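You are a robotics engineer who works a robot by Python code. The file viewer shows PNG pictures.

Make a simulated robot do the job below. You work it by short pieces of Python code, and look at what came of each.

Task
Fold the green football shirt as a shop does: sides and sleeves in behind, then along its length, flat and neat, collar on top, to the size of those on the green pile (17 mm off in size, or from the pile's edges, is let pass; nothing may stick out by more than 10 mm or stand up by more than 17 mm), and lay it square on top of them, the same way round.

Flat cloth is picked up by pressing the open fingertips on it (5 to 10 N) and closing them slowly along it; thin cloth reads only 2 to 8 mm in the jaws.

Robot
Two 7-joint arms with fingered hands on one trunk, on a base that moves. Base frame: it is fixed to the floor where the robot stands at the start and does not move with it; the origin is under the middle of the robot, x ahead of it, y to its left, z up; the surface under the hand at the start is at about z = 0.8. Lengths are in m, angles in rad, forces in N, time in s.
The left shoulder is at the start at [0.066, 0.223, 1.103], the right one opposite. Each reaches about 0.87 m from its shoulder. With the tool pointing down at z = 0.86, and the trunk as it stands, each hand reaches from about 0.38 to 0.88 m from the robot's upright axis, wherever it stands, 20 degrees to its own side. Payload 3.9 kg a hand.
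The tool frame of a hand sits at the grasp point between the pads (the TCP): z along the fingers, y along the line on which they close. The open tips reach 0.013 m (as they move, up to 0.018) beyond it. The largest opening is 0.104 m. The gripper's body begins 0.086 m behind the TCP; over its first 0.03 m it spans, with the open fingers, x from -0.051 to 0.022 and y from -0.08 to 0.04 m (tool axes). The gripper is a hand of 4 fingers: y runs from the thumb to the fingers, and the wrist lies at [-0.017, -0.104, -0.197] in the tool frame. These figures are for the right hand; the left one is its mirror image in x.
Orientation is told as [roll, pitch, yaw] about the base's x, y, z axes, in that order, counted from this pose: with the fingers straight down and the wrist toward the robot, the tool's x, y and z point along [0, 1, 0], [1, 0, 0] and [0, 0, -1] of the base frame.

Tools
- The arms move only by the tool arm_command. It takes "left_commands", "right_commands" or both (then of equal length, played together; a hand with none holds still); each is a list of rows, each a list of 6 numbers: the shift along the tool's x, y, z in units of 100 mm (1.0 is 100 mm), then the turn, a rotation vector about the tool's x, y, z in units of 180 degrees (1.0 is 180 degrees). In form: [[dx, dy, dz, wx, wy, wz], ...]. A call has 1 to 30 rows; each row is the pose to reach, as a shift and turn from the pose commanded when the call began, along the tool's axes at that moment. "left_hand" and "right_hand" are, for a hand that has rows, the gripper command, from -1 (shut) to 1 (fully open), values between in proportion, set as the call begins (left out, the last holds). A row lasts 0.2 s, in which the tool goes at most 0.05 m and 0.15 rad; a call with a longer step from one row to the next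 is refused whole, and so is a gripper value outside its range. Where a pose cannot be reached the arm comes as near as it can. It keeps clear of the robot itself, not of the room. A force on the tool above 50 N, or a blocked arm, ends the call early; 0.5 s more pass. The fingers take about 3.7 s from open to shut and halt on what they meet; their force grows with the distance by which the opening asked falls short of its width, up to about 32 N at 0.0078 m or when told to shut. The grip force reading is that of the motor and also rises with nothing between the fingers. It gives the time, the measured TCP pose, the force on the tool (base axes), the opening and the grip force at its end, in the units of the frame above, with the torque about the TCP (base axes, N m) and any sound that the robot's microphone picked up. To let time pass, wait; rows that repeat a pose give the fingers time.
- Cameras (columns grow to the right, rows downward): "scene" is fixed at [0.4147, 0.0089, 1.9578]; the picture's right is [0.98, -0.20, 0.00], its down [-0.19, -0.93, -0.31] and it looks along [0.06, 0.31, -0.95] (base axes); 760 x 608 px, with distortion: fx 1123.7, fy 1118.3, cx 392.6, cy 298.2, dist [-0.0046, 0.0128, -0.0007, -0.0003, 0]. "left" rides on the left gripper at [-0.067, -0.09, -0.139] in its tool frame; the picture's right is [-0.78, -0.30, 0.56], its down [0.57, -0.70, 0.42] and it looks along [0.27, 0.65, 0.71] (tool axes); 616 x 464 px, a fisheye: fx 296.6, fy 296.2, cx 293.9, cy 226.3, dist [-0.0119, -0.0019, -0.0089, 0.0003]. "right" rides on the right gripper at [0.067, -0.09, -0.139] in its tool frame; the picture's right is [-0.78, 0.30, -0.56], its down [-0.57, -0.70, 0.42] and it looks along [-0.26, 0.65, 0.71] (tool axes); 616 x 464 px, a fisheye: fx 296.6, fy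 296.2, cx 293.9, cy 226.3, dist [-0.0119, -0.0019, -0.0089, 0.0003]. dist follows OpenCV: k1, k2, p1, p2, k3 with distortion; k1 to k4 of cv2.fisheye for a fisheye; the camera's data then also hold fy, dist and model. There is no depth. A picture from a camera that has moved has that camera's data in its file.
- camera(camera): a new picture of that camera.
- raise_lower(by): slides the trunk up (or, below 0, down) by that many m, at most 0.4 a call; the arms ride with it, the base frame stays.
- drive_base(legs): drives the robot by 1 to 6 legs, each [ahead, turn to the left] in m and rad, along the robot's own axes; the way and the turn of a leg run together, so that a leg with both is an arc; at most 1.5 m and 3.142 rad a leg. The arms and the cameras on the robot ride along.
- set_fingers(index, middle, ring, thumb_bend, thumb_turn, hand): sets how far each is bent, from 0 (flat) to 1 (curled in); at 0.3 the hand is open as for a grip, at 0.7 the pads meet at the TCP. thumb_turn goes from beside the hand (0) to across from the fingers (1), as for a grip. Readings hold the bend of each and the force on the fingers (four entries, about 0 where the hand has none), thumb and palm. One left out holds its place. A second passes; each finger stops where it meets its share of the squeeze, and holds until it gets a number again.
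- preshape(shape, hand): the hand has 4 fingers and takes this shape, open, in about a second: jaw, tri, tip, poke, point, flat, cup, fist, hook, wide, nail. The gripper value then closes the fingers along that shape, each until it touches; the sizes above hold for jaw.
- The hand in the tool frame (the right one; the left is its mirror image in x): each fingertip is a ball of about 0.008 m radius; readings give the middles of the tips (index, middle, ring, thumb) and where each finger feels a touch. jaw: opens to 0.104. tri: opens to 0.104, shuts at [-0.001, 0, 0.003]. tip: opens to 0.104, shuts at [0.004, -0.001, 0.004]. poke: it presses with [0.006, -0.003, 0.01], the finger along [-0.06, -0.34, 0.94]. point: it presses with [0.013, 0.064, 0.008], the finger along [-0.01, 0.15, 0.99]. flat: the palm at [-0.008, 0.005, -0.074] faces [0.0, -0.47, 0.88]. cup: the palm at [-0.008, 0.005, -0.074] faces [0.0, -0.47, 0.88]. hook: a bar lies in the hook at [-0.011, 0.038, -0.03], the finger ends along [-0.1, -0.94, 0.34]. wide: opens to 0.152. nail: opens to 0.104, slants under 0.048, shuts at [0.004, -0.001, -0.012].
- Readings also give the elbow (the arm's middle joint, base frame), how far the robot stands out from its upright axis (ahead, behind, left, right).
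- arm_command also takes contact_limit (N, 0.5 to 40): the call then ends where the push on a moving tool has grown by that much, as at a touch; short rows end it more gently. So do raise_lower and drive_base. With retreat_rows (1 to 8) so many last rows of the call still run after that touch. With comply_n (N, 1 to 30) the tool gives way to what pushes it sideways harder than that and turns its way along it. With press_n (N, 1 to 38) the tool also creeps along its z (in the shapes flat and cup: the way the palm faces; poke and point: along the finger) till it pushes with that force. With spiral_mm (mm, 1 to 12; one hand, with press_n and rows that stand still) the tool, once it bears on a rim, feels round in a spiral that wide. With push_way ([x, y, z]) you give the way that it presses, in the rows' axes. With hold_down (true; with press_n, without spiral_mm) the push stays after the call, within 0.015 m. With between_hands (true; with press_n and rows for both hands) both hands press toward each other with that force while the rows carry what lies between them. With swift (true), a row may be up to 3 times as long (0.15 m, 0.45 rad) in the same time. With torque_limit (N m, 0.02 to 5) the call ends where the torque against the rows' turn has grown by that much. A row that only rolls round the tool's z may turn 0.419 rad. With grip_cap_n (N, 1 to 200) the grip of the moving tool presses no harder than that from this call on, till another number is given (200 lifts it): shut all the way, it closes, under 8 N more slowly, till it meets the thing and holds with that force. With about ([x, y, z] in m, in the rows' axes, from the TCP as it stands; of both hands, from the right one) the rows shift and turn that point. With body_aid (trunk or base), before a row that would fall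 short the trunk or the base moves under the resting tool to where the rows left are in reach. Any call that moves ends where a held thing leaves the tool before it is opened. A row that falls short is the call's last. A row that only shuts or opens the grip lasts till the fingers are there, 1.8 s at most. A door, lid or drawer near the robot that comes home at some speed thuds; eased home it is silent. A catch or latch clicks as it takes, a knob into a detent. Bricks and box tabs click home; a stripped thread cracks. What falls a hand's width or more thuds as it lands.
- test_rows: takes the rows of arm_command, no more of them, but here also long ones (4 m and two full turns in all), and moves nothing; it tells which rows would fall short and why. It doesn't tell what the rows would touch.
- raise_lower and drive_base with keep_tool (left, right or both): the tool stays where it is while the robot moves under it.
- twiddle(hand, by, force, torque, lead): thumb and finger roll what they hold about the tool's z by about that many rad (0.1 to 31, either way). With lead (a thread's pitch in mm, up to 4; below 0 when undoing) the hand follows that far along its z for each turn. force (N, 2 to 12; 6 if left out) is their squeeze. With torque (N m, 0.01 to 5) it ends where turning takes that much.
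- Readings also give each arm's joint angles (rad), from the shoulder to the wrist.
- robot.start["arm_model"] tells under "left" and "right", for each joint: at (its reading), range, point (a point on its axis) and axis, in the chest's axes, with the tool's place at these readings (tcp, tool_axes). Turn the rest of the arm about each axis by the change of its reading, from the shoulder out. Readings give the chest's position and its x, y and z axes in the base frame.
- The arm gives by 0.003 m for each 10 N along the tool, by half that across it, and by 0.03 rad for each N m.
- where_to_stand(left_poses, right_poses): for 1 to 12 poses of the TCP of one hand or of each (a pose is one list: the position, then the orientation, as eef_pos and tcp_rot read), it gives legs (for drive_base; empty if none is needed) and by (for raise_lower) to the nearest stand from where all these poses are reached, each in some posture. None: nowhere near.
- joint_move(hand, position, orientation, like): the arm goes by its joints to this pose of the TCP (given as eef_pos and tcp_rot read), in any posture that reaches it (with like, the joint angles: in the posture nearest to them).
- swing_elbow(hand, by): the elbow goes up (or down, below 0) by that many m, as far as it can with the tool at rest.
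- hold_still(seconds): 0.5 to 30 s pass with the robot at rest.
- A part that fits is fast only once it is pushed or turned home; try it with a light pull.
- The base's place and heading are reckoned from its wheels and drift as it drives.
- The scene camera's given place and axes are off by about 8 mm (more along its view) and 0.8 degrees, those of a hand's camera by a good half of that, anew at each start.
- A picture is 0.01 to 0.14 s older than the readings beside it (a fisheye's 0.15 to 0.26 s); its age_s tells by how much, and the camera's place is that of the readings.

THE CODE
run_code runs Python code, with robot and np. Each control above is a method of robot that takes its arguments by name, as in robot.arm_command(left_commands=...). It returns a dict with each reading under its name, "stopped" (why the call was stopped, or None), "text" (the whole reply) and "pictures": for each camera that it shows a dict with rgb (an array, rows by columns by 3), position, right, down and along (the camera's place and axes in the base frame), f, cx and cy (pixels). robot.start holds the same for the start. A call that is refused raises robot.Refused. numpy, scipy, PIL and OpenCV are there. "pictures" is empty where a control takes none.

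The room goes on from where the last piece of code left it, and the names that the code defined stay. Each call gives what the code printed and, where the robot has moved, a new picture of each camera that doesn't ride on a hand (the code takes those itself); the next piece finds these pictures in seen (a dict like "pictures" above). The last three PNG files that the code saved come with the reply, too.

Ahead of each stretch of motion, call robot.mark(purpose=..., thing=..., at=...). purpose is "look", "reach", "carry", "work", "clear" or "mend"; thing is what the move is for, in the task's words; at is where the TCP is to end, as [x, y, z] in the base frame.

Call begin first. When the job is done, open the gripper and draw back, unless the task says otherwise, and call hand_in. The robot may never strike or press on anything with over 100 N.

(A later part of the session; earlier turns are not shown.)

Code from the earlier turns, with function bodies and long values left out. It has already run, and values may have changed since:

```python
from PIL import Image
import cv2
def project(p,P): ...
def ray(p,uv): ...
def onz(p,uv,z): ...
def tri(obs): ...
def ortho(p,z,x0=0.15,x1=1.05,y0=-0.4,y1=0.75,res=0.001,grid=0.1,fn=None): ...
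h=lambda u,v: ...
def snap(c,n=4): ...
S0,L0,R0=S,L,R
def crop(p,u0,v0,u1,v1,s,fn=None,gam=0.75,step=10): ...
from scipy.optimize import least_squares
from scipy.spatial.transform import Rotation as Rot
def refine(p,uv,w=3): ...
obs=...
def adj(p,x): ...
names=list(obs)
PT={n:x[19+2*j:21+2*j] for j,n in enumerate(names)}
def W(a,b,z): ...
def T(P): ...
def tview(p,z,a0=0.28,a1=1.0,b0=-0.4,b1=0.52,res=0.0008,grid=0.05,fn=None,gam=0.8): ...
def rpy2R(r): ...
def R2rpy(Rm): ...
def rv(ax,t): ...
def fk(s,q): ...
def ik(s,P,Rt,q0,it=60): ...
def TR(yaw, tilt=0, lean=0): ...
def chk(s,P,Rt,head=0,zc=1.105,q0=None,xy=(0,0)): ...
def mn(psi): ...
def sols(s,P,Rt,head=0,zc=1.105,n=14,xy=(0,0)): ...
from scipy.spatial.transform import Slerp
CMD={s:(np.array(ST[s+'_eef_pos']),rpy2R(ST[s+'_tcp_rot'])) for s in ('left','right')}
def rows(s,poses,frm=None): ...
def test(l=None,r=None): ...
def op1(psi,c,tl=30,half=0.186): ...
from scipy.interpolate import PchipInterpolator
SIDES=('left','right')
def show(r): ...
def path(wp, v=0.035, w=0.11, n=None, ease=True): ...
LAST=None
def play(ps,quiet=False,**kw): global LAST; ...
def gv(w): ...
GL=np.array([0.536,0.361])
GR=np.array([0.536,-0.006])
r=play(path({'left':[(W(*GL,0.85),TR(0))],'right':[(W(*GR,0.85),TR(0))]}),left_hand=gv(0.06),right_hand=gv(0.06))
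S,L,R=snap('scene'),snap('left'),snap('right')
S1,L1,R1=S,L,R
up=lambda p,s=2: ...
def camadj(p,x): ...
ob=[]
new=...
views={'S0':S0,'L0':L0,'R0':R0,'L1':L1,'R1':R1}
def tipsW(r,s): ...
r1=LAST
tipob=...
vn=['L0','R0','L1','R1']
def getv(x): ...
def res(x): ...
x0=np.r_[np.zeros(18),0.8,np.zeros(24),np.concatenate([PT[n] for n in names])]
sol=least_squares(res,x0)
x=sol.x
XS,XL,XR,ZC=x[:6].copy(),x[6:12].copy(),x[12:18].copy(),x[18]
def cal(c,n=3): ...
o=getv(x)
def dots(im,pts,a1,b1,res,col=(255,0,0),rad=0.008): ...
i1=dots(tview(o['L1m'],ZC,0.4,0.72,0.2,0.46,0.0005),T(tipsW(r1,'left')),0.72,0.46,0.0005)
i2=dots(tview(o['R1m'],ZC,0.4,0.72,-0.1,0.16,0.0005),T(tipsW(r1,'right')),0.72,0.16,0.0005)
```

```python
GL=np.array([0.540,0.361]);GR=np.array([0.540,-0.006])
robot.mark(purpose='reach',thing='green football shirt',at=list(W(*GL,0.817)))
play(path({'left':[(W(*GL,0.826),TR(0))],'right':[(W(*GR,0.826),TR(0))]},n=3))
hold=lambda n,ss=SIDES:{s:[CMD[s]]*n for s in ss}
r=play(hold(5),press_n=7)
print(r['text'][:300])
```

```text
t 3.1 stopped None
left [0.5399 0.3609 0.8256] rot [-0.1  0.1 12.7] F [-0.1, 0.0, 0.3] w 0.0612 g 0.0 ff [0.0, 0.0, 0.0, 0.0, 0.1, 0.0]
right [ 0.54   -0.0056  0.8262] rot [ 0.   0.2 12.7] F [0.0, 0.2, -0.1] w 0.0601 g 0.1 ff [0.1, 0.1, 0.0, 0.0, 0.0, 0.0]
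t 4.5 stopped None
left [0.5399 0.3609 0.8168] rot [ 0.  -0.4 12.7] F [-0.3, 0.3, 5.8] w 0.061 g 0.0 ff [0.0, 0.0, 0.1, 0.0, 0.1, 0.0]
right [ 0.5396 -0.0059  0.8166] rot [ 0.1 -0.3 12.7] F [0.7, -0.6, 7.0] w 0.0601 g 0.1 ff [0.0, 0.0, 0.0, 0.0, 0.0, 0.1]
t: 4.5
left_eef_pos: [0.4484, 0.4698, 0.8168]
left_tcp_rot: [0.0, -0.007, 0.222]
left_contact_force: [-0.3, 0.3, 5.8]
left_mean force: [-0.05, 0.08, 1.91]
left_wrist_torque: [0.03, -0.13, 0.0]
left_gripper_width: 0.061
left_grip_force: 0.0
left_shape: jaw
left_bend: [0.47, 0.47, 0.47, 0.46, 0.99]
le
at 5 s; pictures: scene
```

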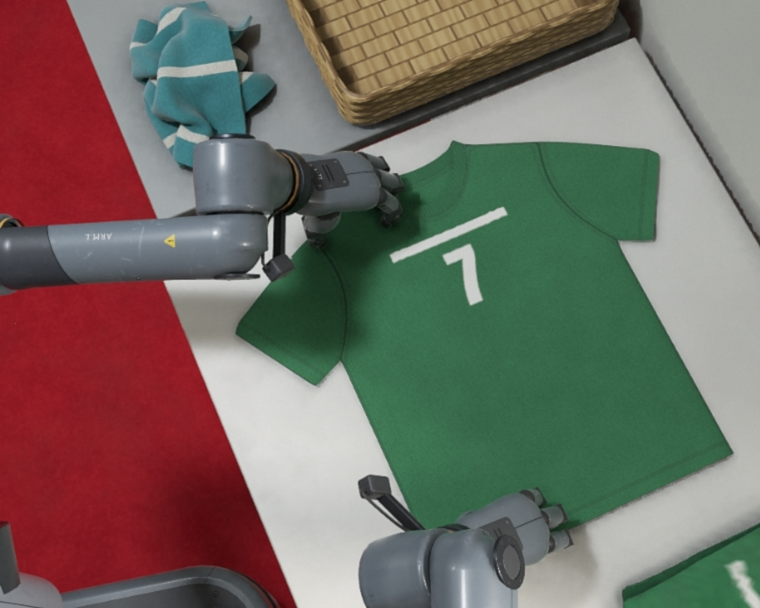

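```python
print(LAST['right_wrist_torque'])
robot.mark(purpose='work',thing='green football shirt',at=list(W(*GL,0.817)))
r=play(hold(13),press_n=7.5,left_hand=-1,right_hand=-1)
print(r['left_fingertips'],r['right_fingertips'])
S,L,R=cal('scene'),cal('left'),cal('right')
Image.fromarray(up(L)).save('a.png');Image.fromarray(up(R)).save('b.png')
```

```text
[-0.01, -0.1, -0.03]
t 10.1 stopped None
left [0.5399 0.3605 0.8176] rot [-0.1 -0.2 12.7] F [0.0, -1.9, 7.4] w 0.0 g 32.2 ff [0.0, 0.0, 0.0, 0.0, 0.0, 0.0]
right [ 0.5391 -0.0051  0.8175] rot [ 0.2  0.  12.7] F [-0.1, 2.1, 6.7] w 0.0 g 32.1 ff [0.1, 0.0, 0.0, 0.0, 0.1, 0.1]
[[-0.0076, 0.005, 0.0053], [0.0107, 0.005, 0.0052], [0.0285, 0.001, 0.0014], [0.0015, -0.0131, 0.0038]] [[0.0065, 0.0029, 0.0035], [-0.0112, 0.0053, 0.0042], [-0.0297, 0.0, 0.0001], [-0.0024, -0.0104, 0.0027]]
at 11 s; pictures: scene, a.png, b.png
```

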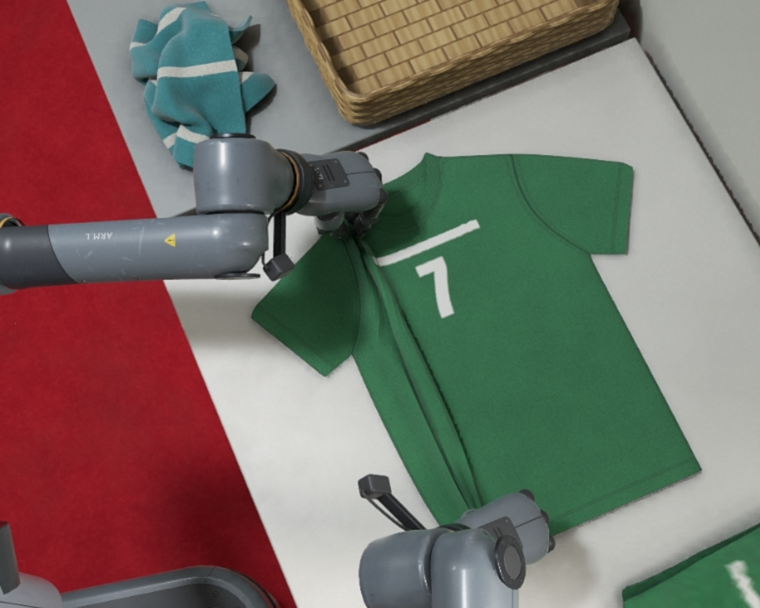

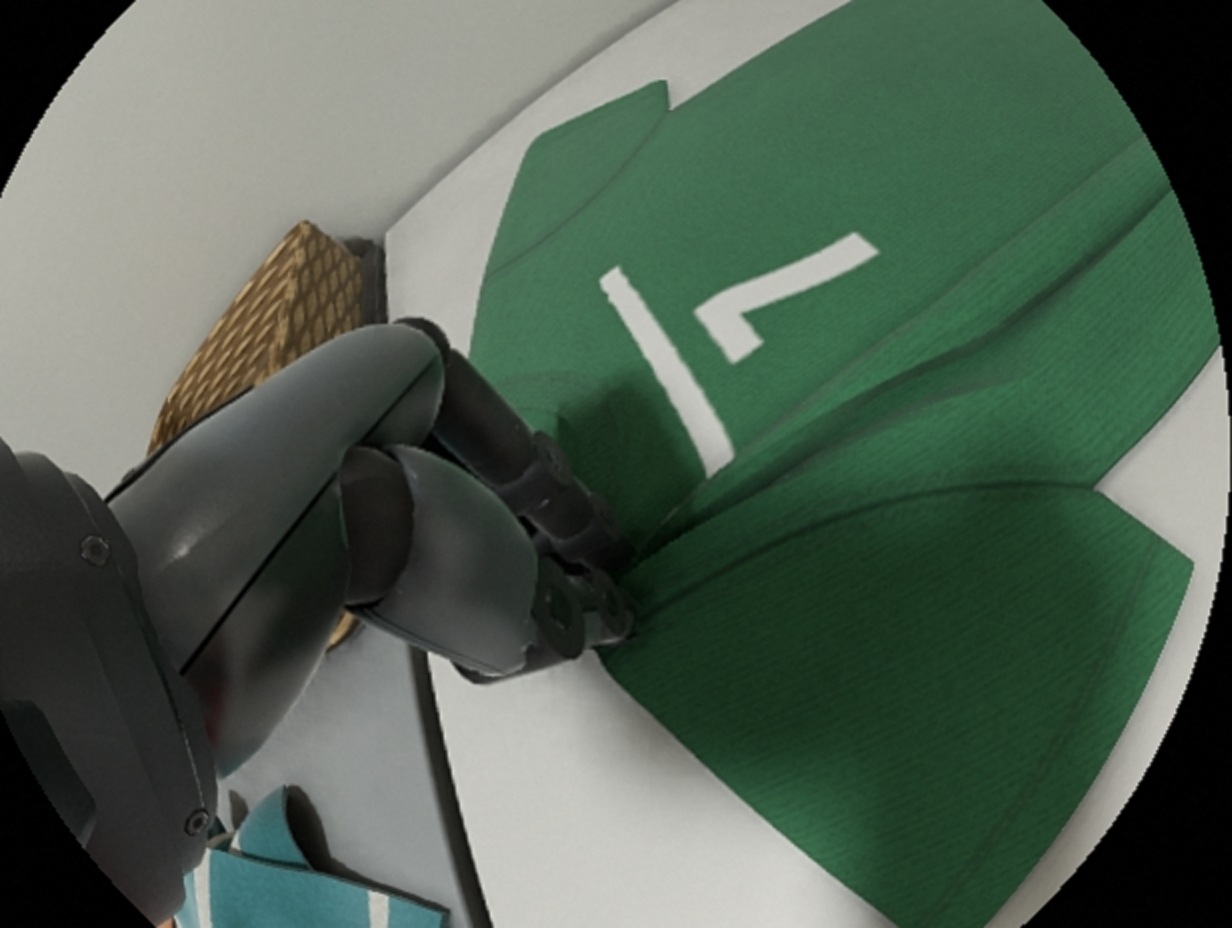

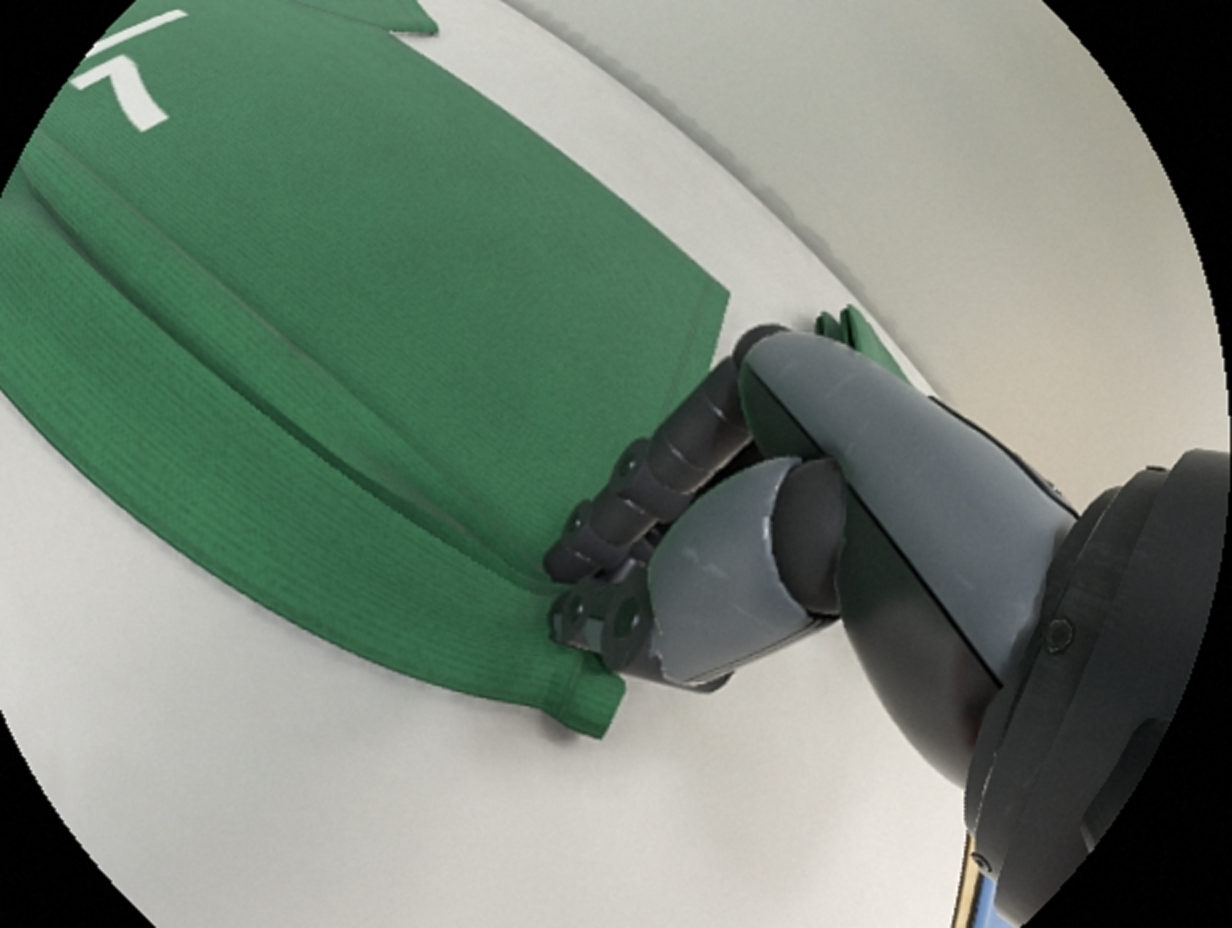

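```python
Sp=S
tview(S,ZC,fn='c.png')
robot.mark(purpose='work',thing='green football shirt',at=list(W(0.55,0.361,0.92)))
r=play(path({'left':[(W(*GL,0.84),TR(0)),(W(0.55,GL[1],0.92),TR(0))],'right':[(W(*GR,0.84),TR(0)),(W(0.55,GR[1],0.92),TR(0))]},v=0.018))
S,L,R=cal('scene'),cal('left'),cal('right')
Image.fromarray(up(L)).save('a.png');Image.fromarray(up(R)).save('b.png')
```

```text
t 13.3 stopped None
left [0.5497 0.362  0.9138] rot [ 0.   0.2 12.7] F [0.2, -1.2, -0.1] w 0.0 g 31.9 ff [0.0, 0.0, 0.0, 0.0, 0.2, 0.0]
right [ 0.5508 -0.0066  0.9158] rot [ 0.   0.2 12.7] F [-0.1, 1.4, -0.2] w 0.0 g 31.7 ff [0.0, 0.1, 0.0, 0.0, 0.0, 0.1]
at 13 s; pictures: scene, c.png, a.png, b.png
```

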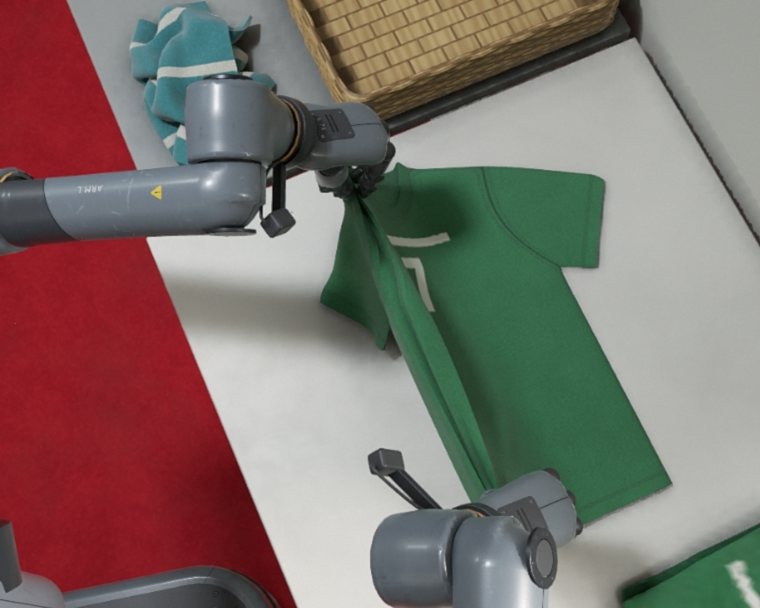

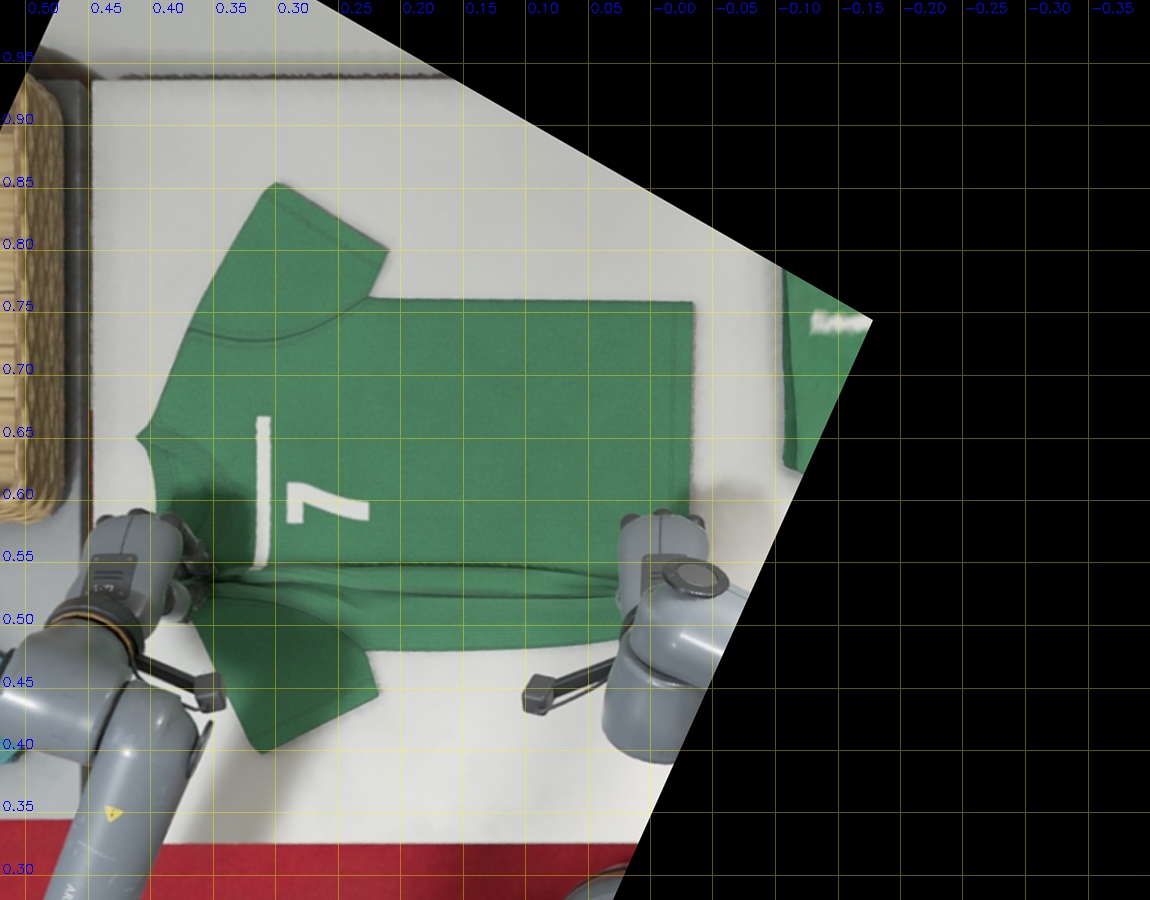

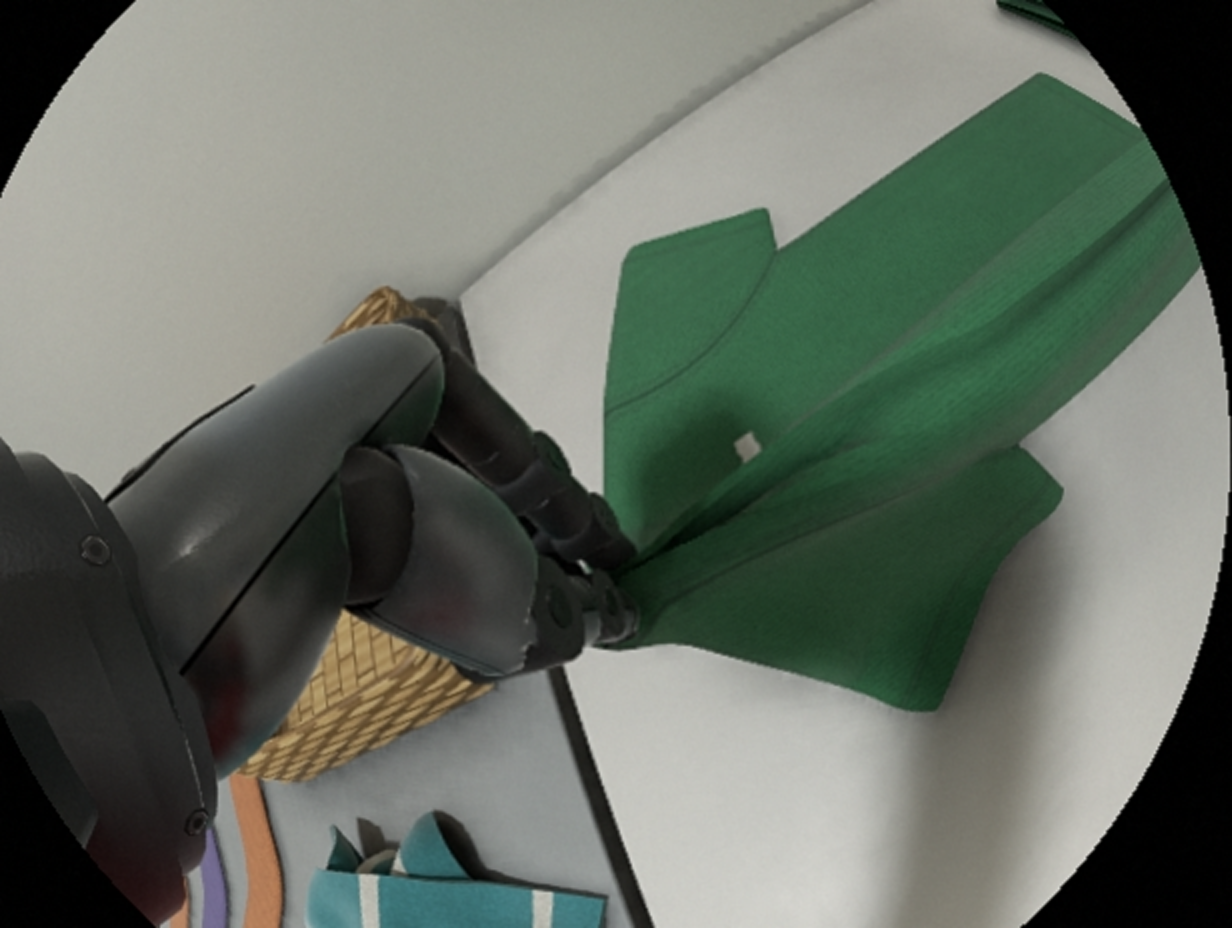

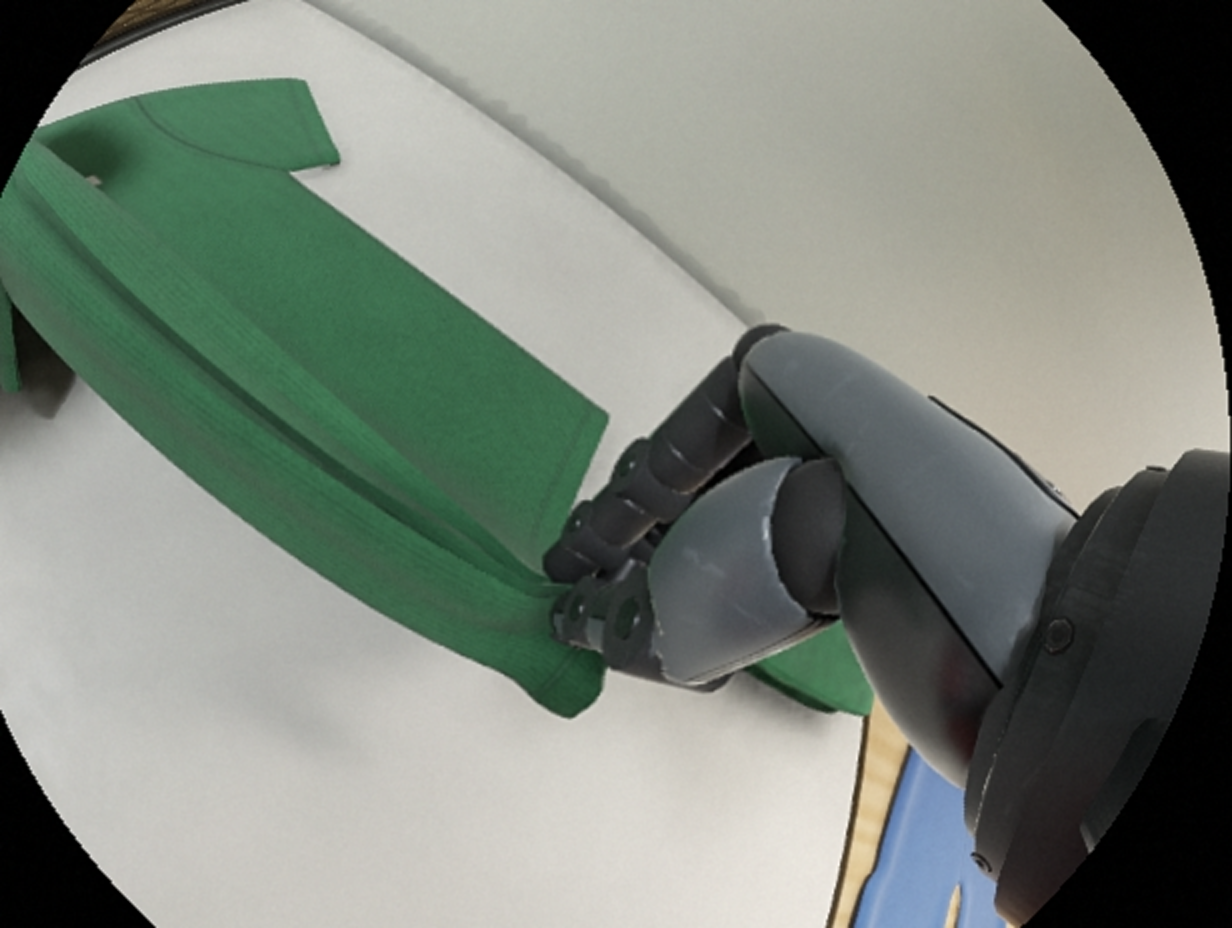

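```python
def sync(r=None):
    r=r or LAST
    for s in SIDES: CMD[s]=(np.array(r[s+'_eef_pos']),rpy2R(r[s+'_tcp_rot']))
def tl(t): return '\n'.join(l for l in t.split('\n') if 'fingertips' not in l)
sync()
PSI=60;C=np.array([0.61,0.13]);HALF=0.184;Z0=0.817
def pair(nn,hh,tilt=0,psi=None,c=None,half=None):
    psi=PSI if psi is None else psi; c=C if c is None else np.array(c); half=half or HALF
    m,n=mn(psi)
    return {s:(W(*(c+sg*half*m+nn*n),Z0+hh),TR(psi-90,tilt)) for s,sg in (('left',1),('right',-1))}
def wps(lst): return {s:[p[s] for p in lst] for s in SIDES}
lift=[pair(0,0.22,0,85,(0.555,0.178)),pair(0,0.30,0,72,(0.53,0.185)),pair(-0.125,0.335,0)]
rest=[pair(-0.03,0.28),pair(0.11,0.15),pair(0.02,0.1,15),pair(-0.055,0.012,30),pair(-0.11,0.05,30)]
w=wps(lift+rest);print(tl(test(w['left'],w['right'])))
```

```text
every row is in reach
at 13 s; pictures: scene
```

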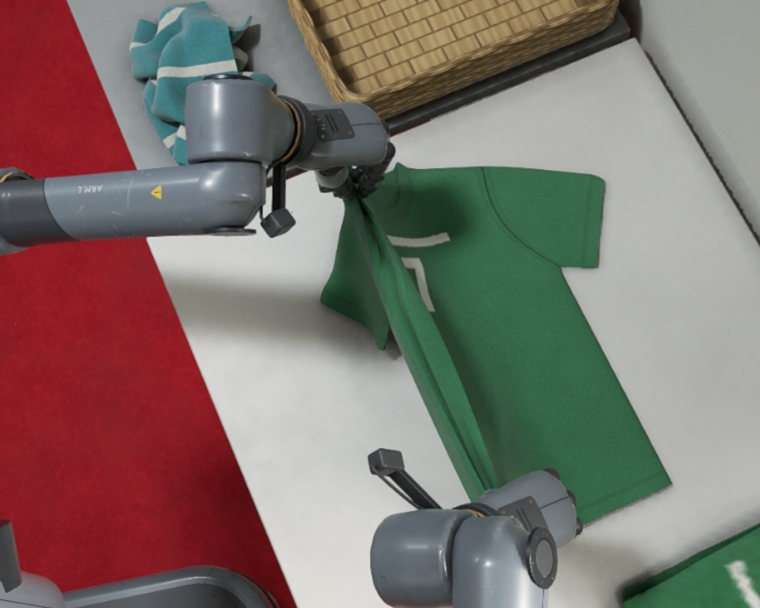

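```python
def par(nn,hh,tilt=0,psi=None,c=None,half=None):
    psi=PSI if psi is None else psi; c=C if c is None else np.array(c)
    return np.r_[c+nn*mn(psi)[1],hh,psi,tilt,half or HALF]
def p2pose(p): return pair(0,p[2],p[4],p[3],p[:2],p[5])
def ppath(ps,f=p2pose,v=0.025,w=0.08,ease=True):
    ps=np.array(ps);po=[f(p) for p in ps]
    seg=np.array([max(max(np.linalg.norm(po[i+1][s][0]-po[i][s][0])/v,Rot.from_matrix(po[i+1][s][1]@po[i][s][1].T).magnitude()/w) for s in SIDES) for i in range(len(ps)-1)])+1e-6
    t=np.r_[0,np.cumsum(seg)];N=max(2,int(np.ceil(t[-1]*1.25)));u=np.arange(1,N+1)/N
    g=np.linspace(0,1,401); sp=np.clip(np.minimum(g,1-g)/0.2,0.15,1); c_=np.r_[0,np.cumsum((sp[1:]+sp[:-1])/2)]; u=np.interp(u,g,c_/c_[-1])
    Q=PchipInterpolator(t,ps)(u*t[-1])
    return wps([f(q) for q in Q])
cur=par(0,0.098,0,90,(0.55,0.1777))
tgt=par(-0.125,0.335)
ps=ppath([cur,par(0,0.22,0,85,(0.555,0.178)),par(0,0.30,0,72,(0.53,0.185)),tgt],v=0.022)
robot.mark(purpose='work',thing='green football shirt',at=list(ps['left'][-1][0]))
r=play(ps);cur=tgt
def look(fn=('a.png','b.png')):
    global S,L,R
    S,L,R=cal('scene'),cal('left'),cal('right')
    g=lambda p:(255*(up(p)/255.)**0.75).astype(np.uint8)
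    Image.fromarray(g(L)).save(fn[0]);Image.fromarray(g(R)).save(fn[1])
look()
```

```text
t 18.1 stopped None
left [0.5931 0.3514 1.1517] rot [  0.1  -0.1 -17.6] F [-0.5, -1.0, -0.2] w 0.0 g 32.2 ff [0.0, 0.0, 0.1, 0.0, 0.1, 0.1]
right [0.409  0.0329 1.1502] rot [  0.2  -0.2 -17.3] F [0.5, 1.1, -0.5] w 0.0 g 31.9 ff [0.0, 0.0, 0.0, 0.0, 0.0, 0.1]
at 18 s; pictures: scene, a.png, b.png
```

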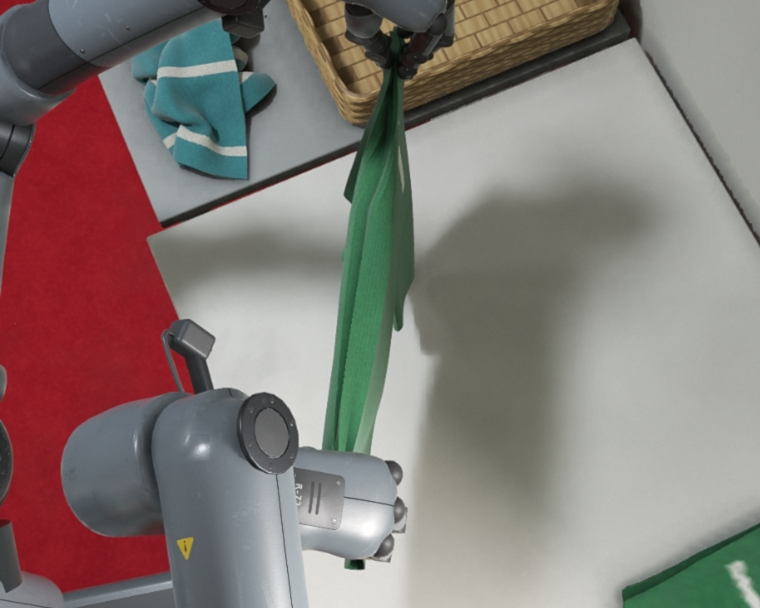

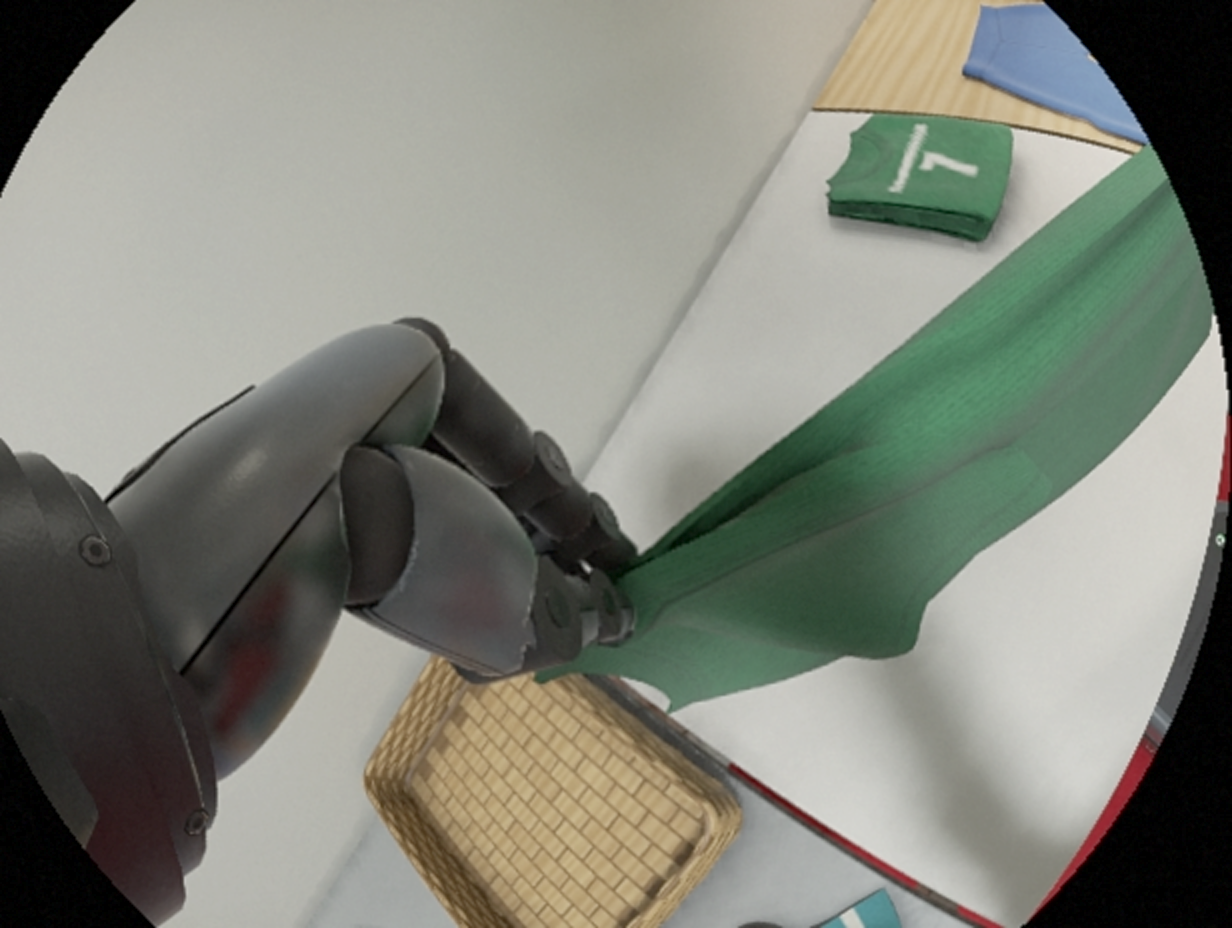

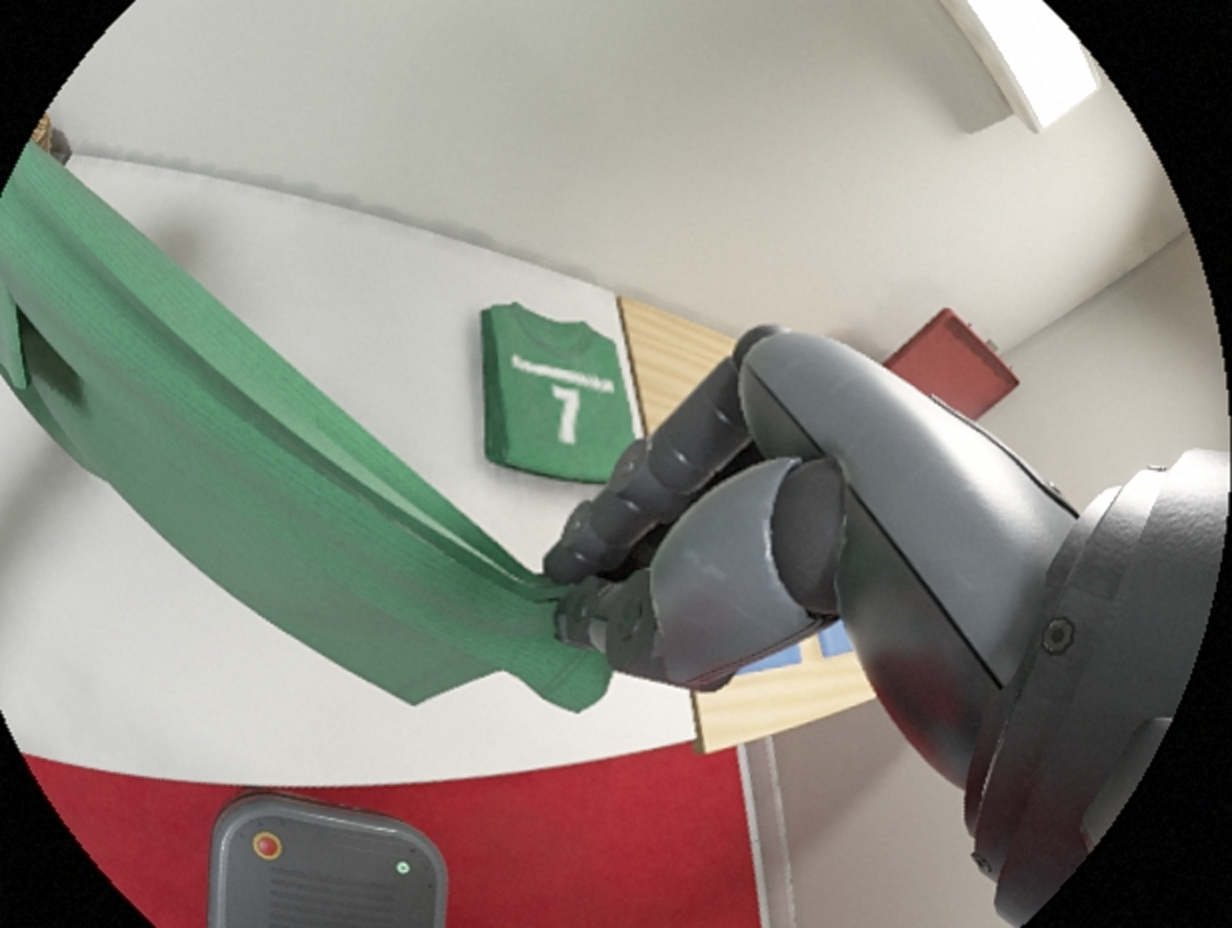

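```python
S2,L2,R2=S,L,R
OUT=np.array([(0.577,-0.032),(0.797,-0.032),(0.798,0.228),(0.8367,0.2113),(0.889,0.299),(0.884,0.311),(0.773,0.372),(0.697,0.401),(0.685,0.413),(0.66,0.400),(0.632,0.398),(0.604,0.40),(0.578,0.413)])
m,n=mn(PSI)
def MN(P):
    t=T(P); return np.stack([(t[...,:2]-C)@m,(t[...,:2]-C)@n,t[...,2]],-1)
def WM(mm,nn,z): return W(*(C+mm*m+nn*n),z)
def dens(P,k=12): return np.concatenate([np.linspace(P[i],P[i+1],k) for i in range(len(P)-1)])
def over(p,P,s=2,col=(255,0,0),im=None):
    im=(255*(up(p,s)/255.)**0.75).astype(np.uint8) if im is None else im
    for u,v in project(p,P):
        if u>0: cv2.circle(im,(int((u+0.5)*s),int((v+0.5)*s)),1,col,-1)
    return im
P=dens(np.array([WM(b-0.1777,-0.122,1.151-0.012-(a-0.577)) for a,b in OUT]))
Image.fromarray(np.hstack([over(S,P)[:928,500:1000],over(R,P)[:,:700]])).save('a.png')
Image.fromarray(over(L,P)).save('b.png')
Image.fromarray(np.hstack([tview(c,0.838,0.58,0.86,-0.33,-0.06,0.0004,grid=0.02) for c in (L,R)])).save('c.png')
```

```text
at 18 s; pictures: a.png, b.png, c.png
```

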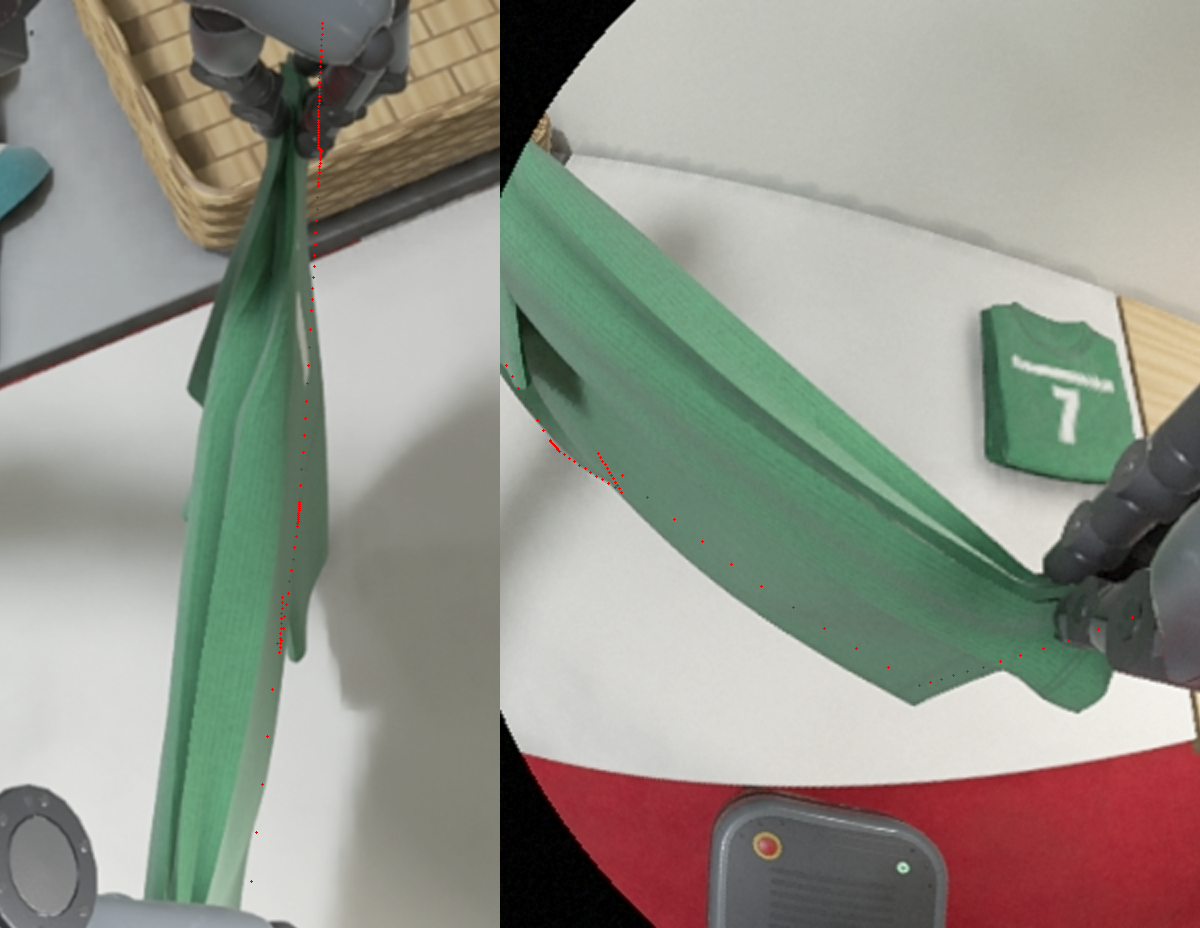

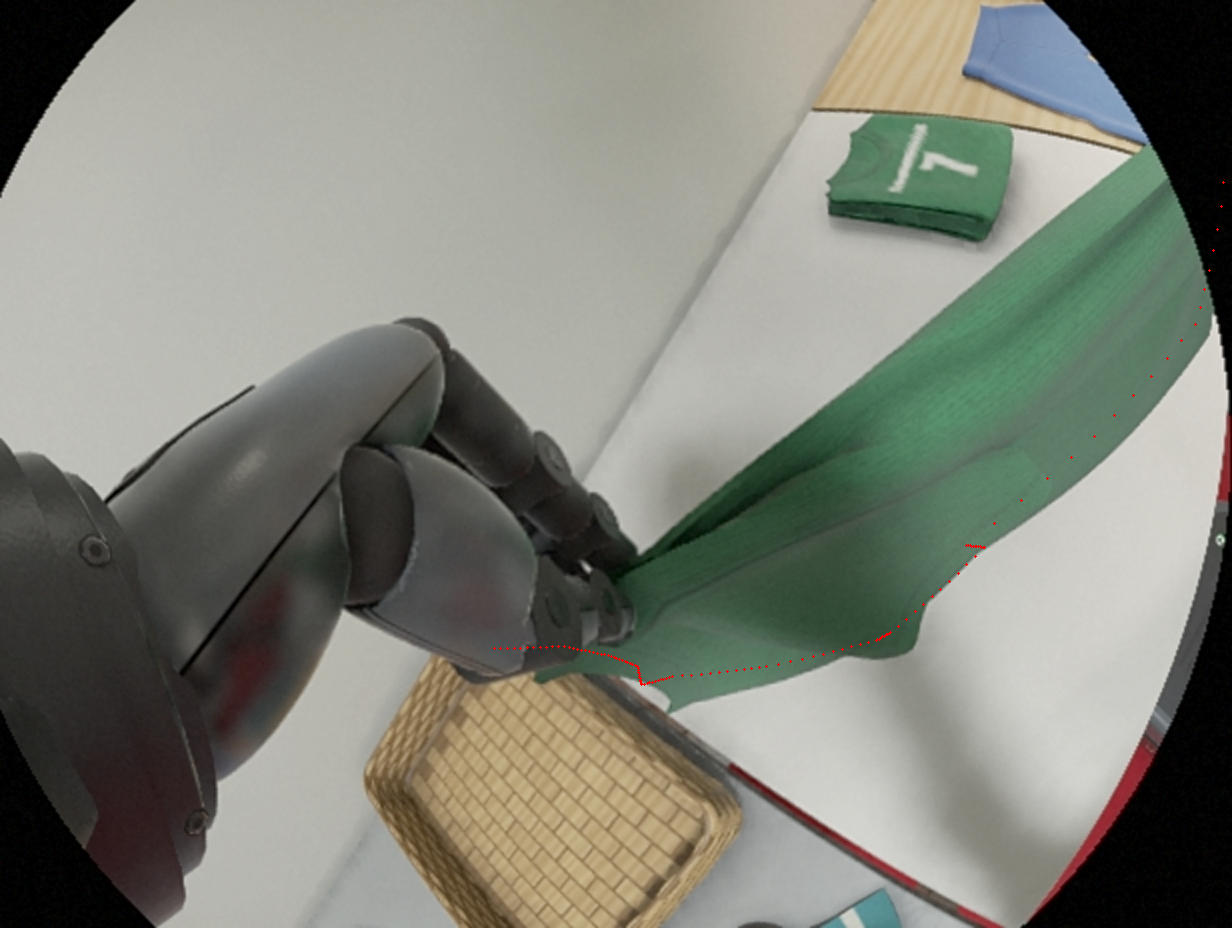

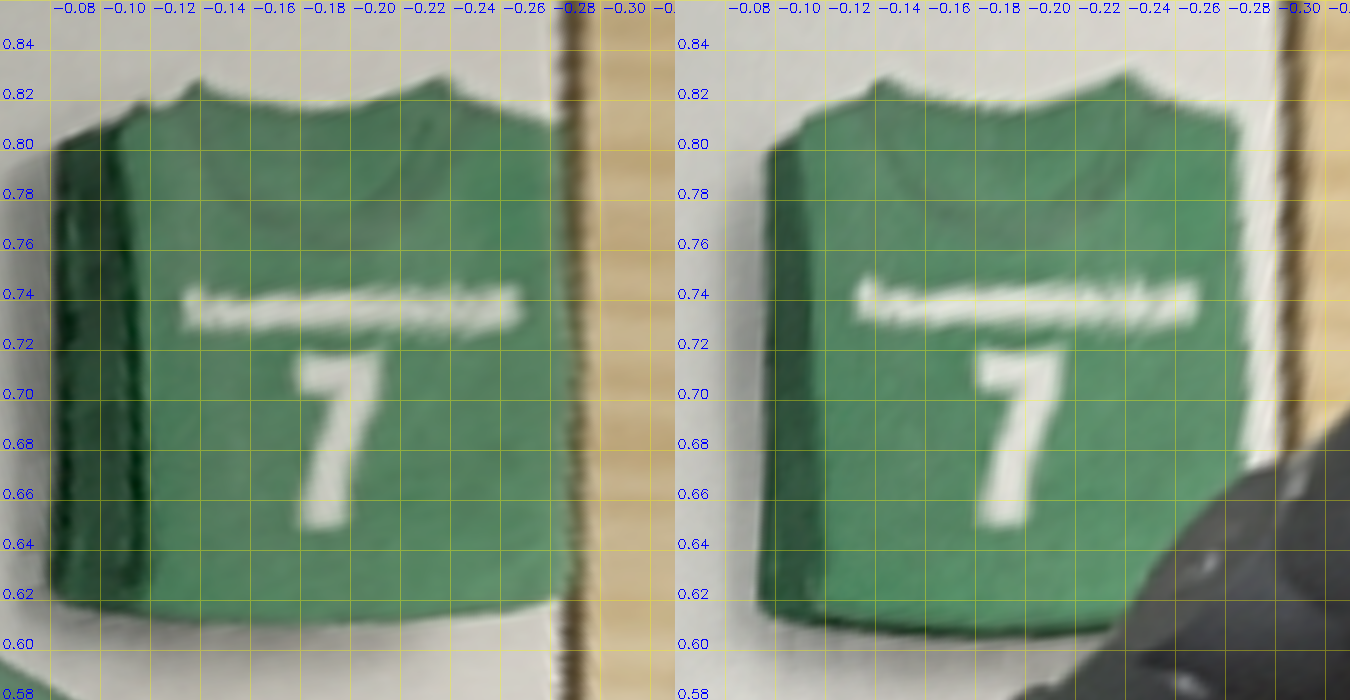

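```python
tgt=par(0.105,0.16)
ps=ppath([cur,par(-0.085,0.314),par(-0.02,0.281),par(0.04,0.226),tgt],v=0.016)
robot.mark(purpose='work',thing='green football shirt',at=list(ps['left'][-1][0]))
r=play(ps);cur=tgt
look()
def mview(p,z,n0=-0.16,n1=0.16,m0=-0.27,m1=0.29,res=0.0005,grid=0.02,fn=None,gam=0.7):
    q=dict(p); q['position']=MN(p['position'])[[1,0,2]]
    for k in ['right','down','along']:
        t=T(p[k]); q[k]=np.array([t[:2]@n,t[:2]@m,t[2]])
    q['rgb']=(255*(p['rgb']/255.)**gam).astype(np.uint8)
    return ortho(q,z,n0,n1,m0,m1,res,grid,fn)
Image.fromarray(np.vstack([mview(c,0.807,-0.12,0.14) for c in (L,R)])).save('c.png')
```

```text
t 23.5 stopped None
left [0.7928 0.2362 0.9769] rot [  0.   -0.3 -17.5] F [-0.5, -0.8, 0.0] w 0.0 g 32.3 ff [0.0, 0.1, 0.0, 0.1, 0.0, 0.1]
right [ 0.6083 -0.0824  0.9757] rot [  0.2  -0.2 -17.4] F [0.5, 0.9, -0.2] w 0.0 g 32.1 ff [0.0, 0.1, 0.0, 0.0, 0.0, 0.1]
at 24 s; pictures: scene, a.png, b.png, c.png
```

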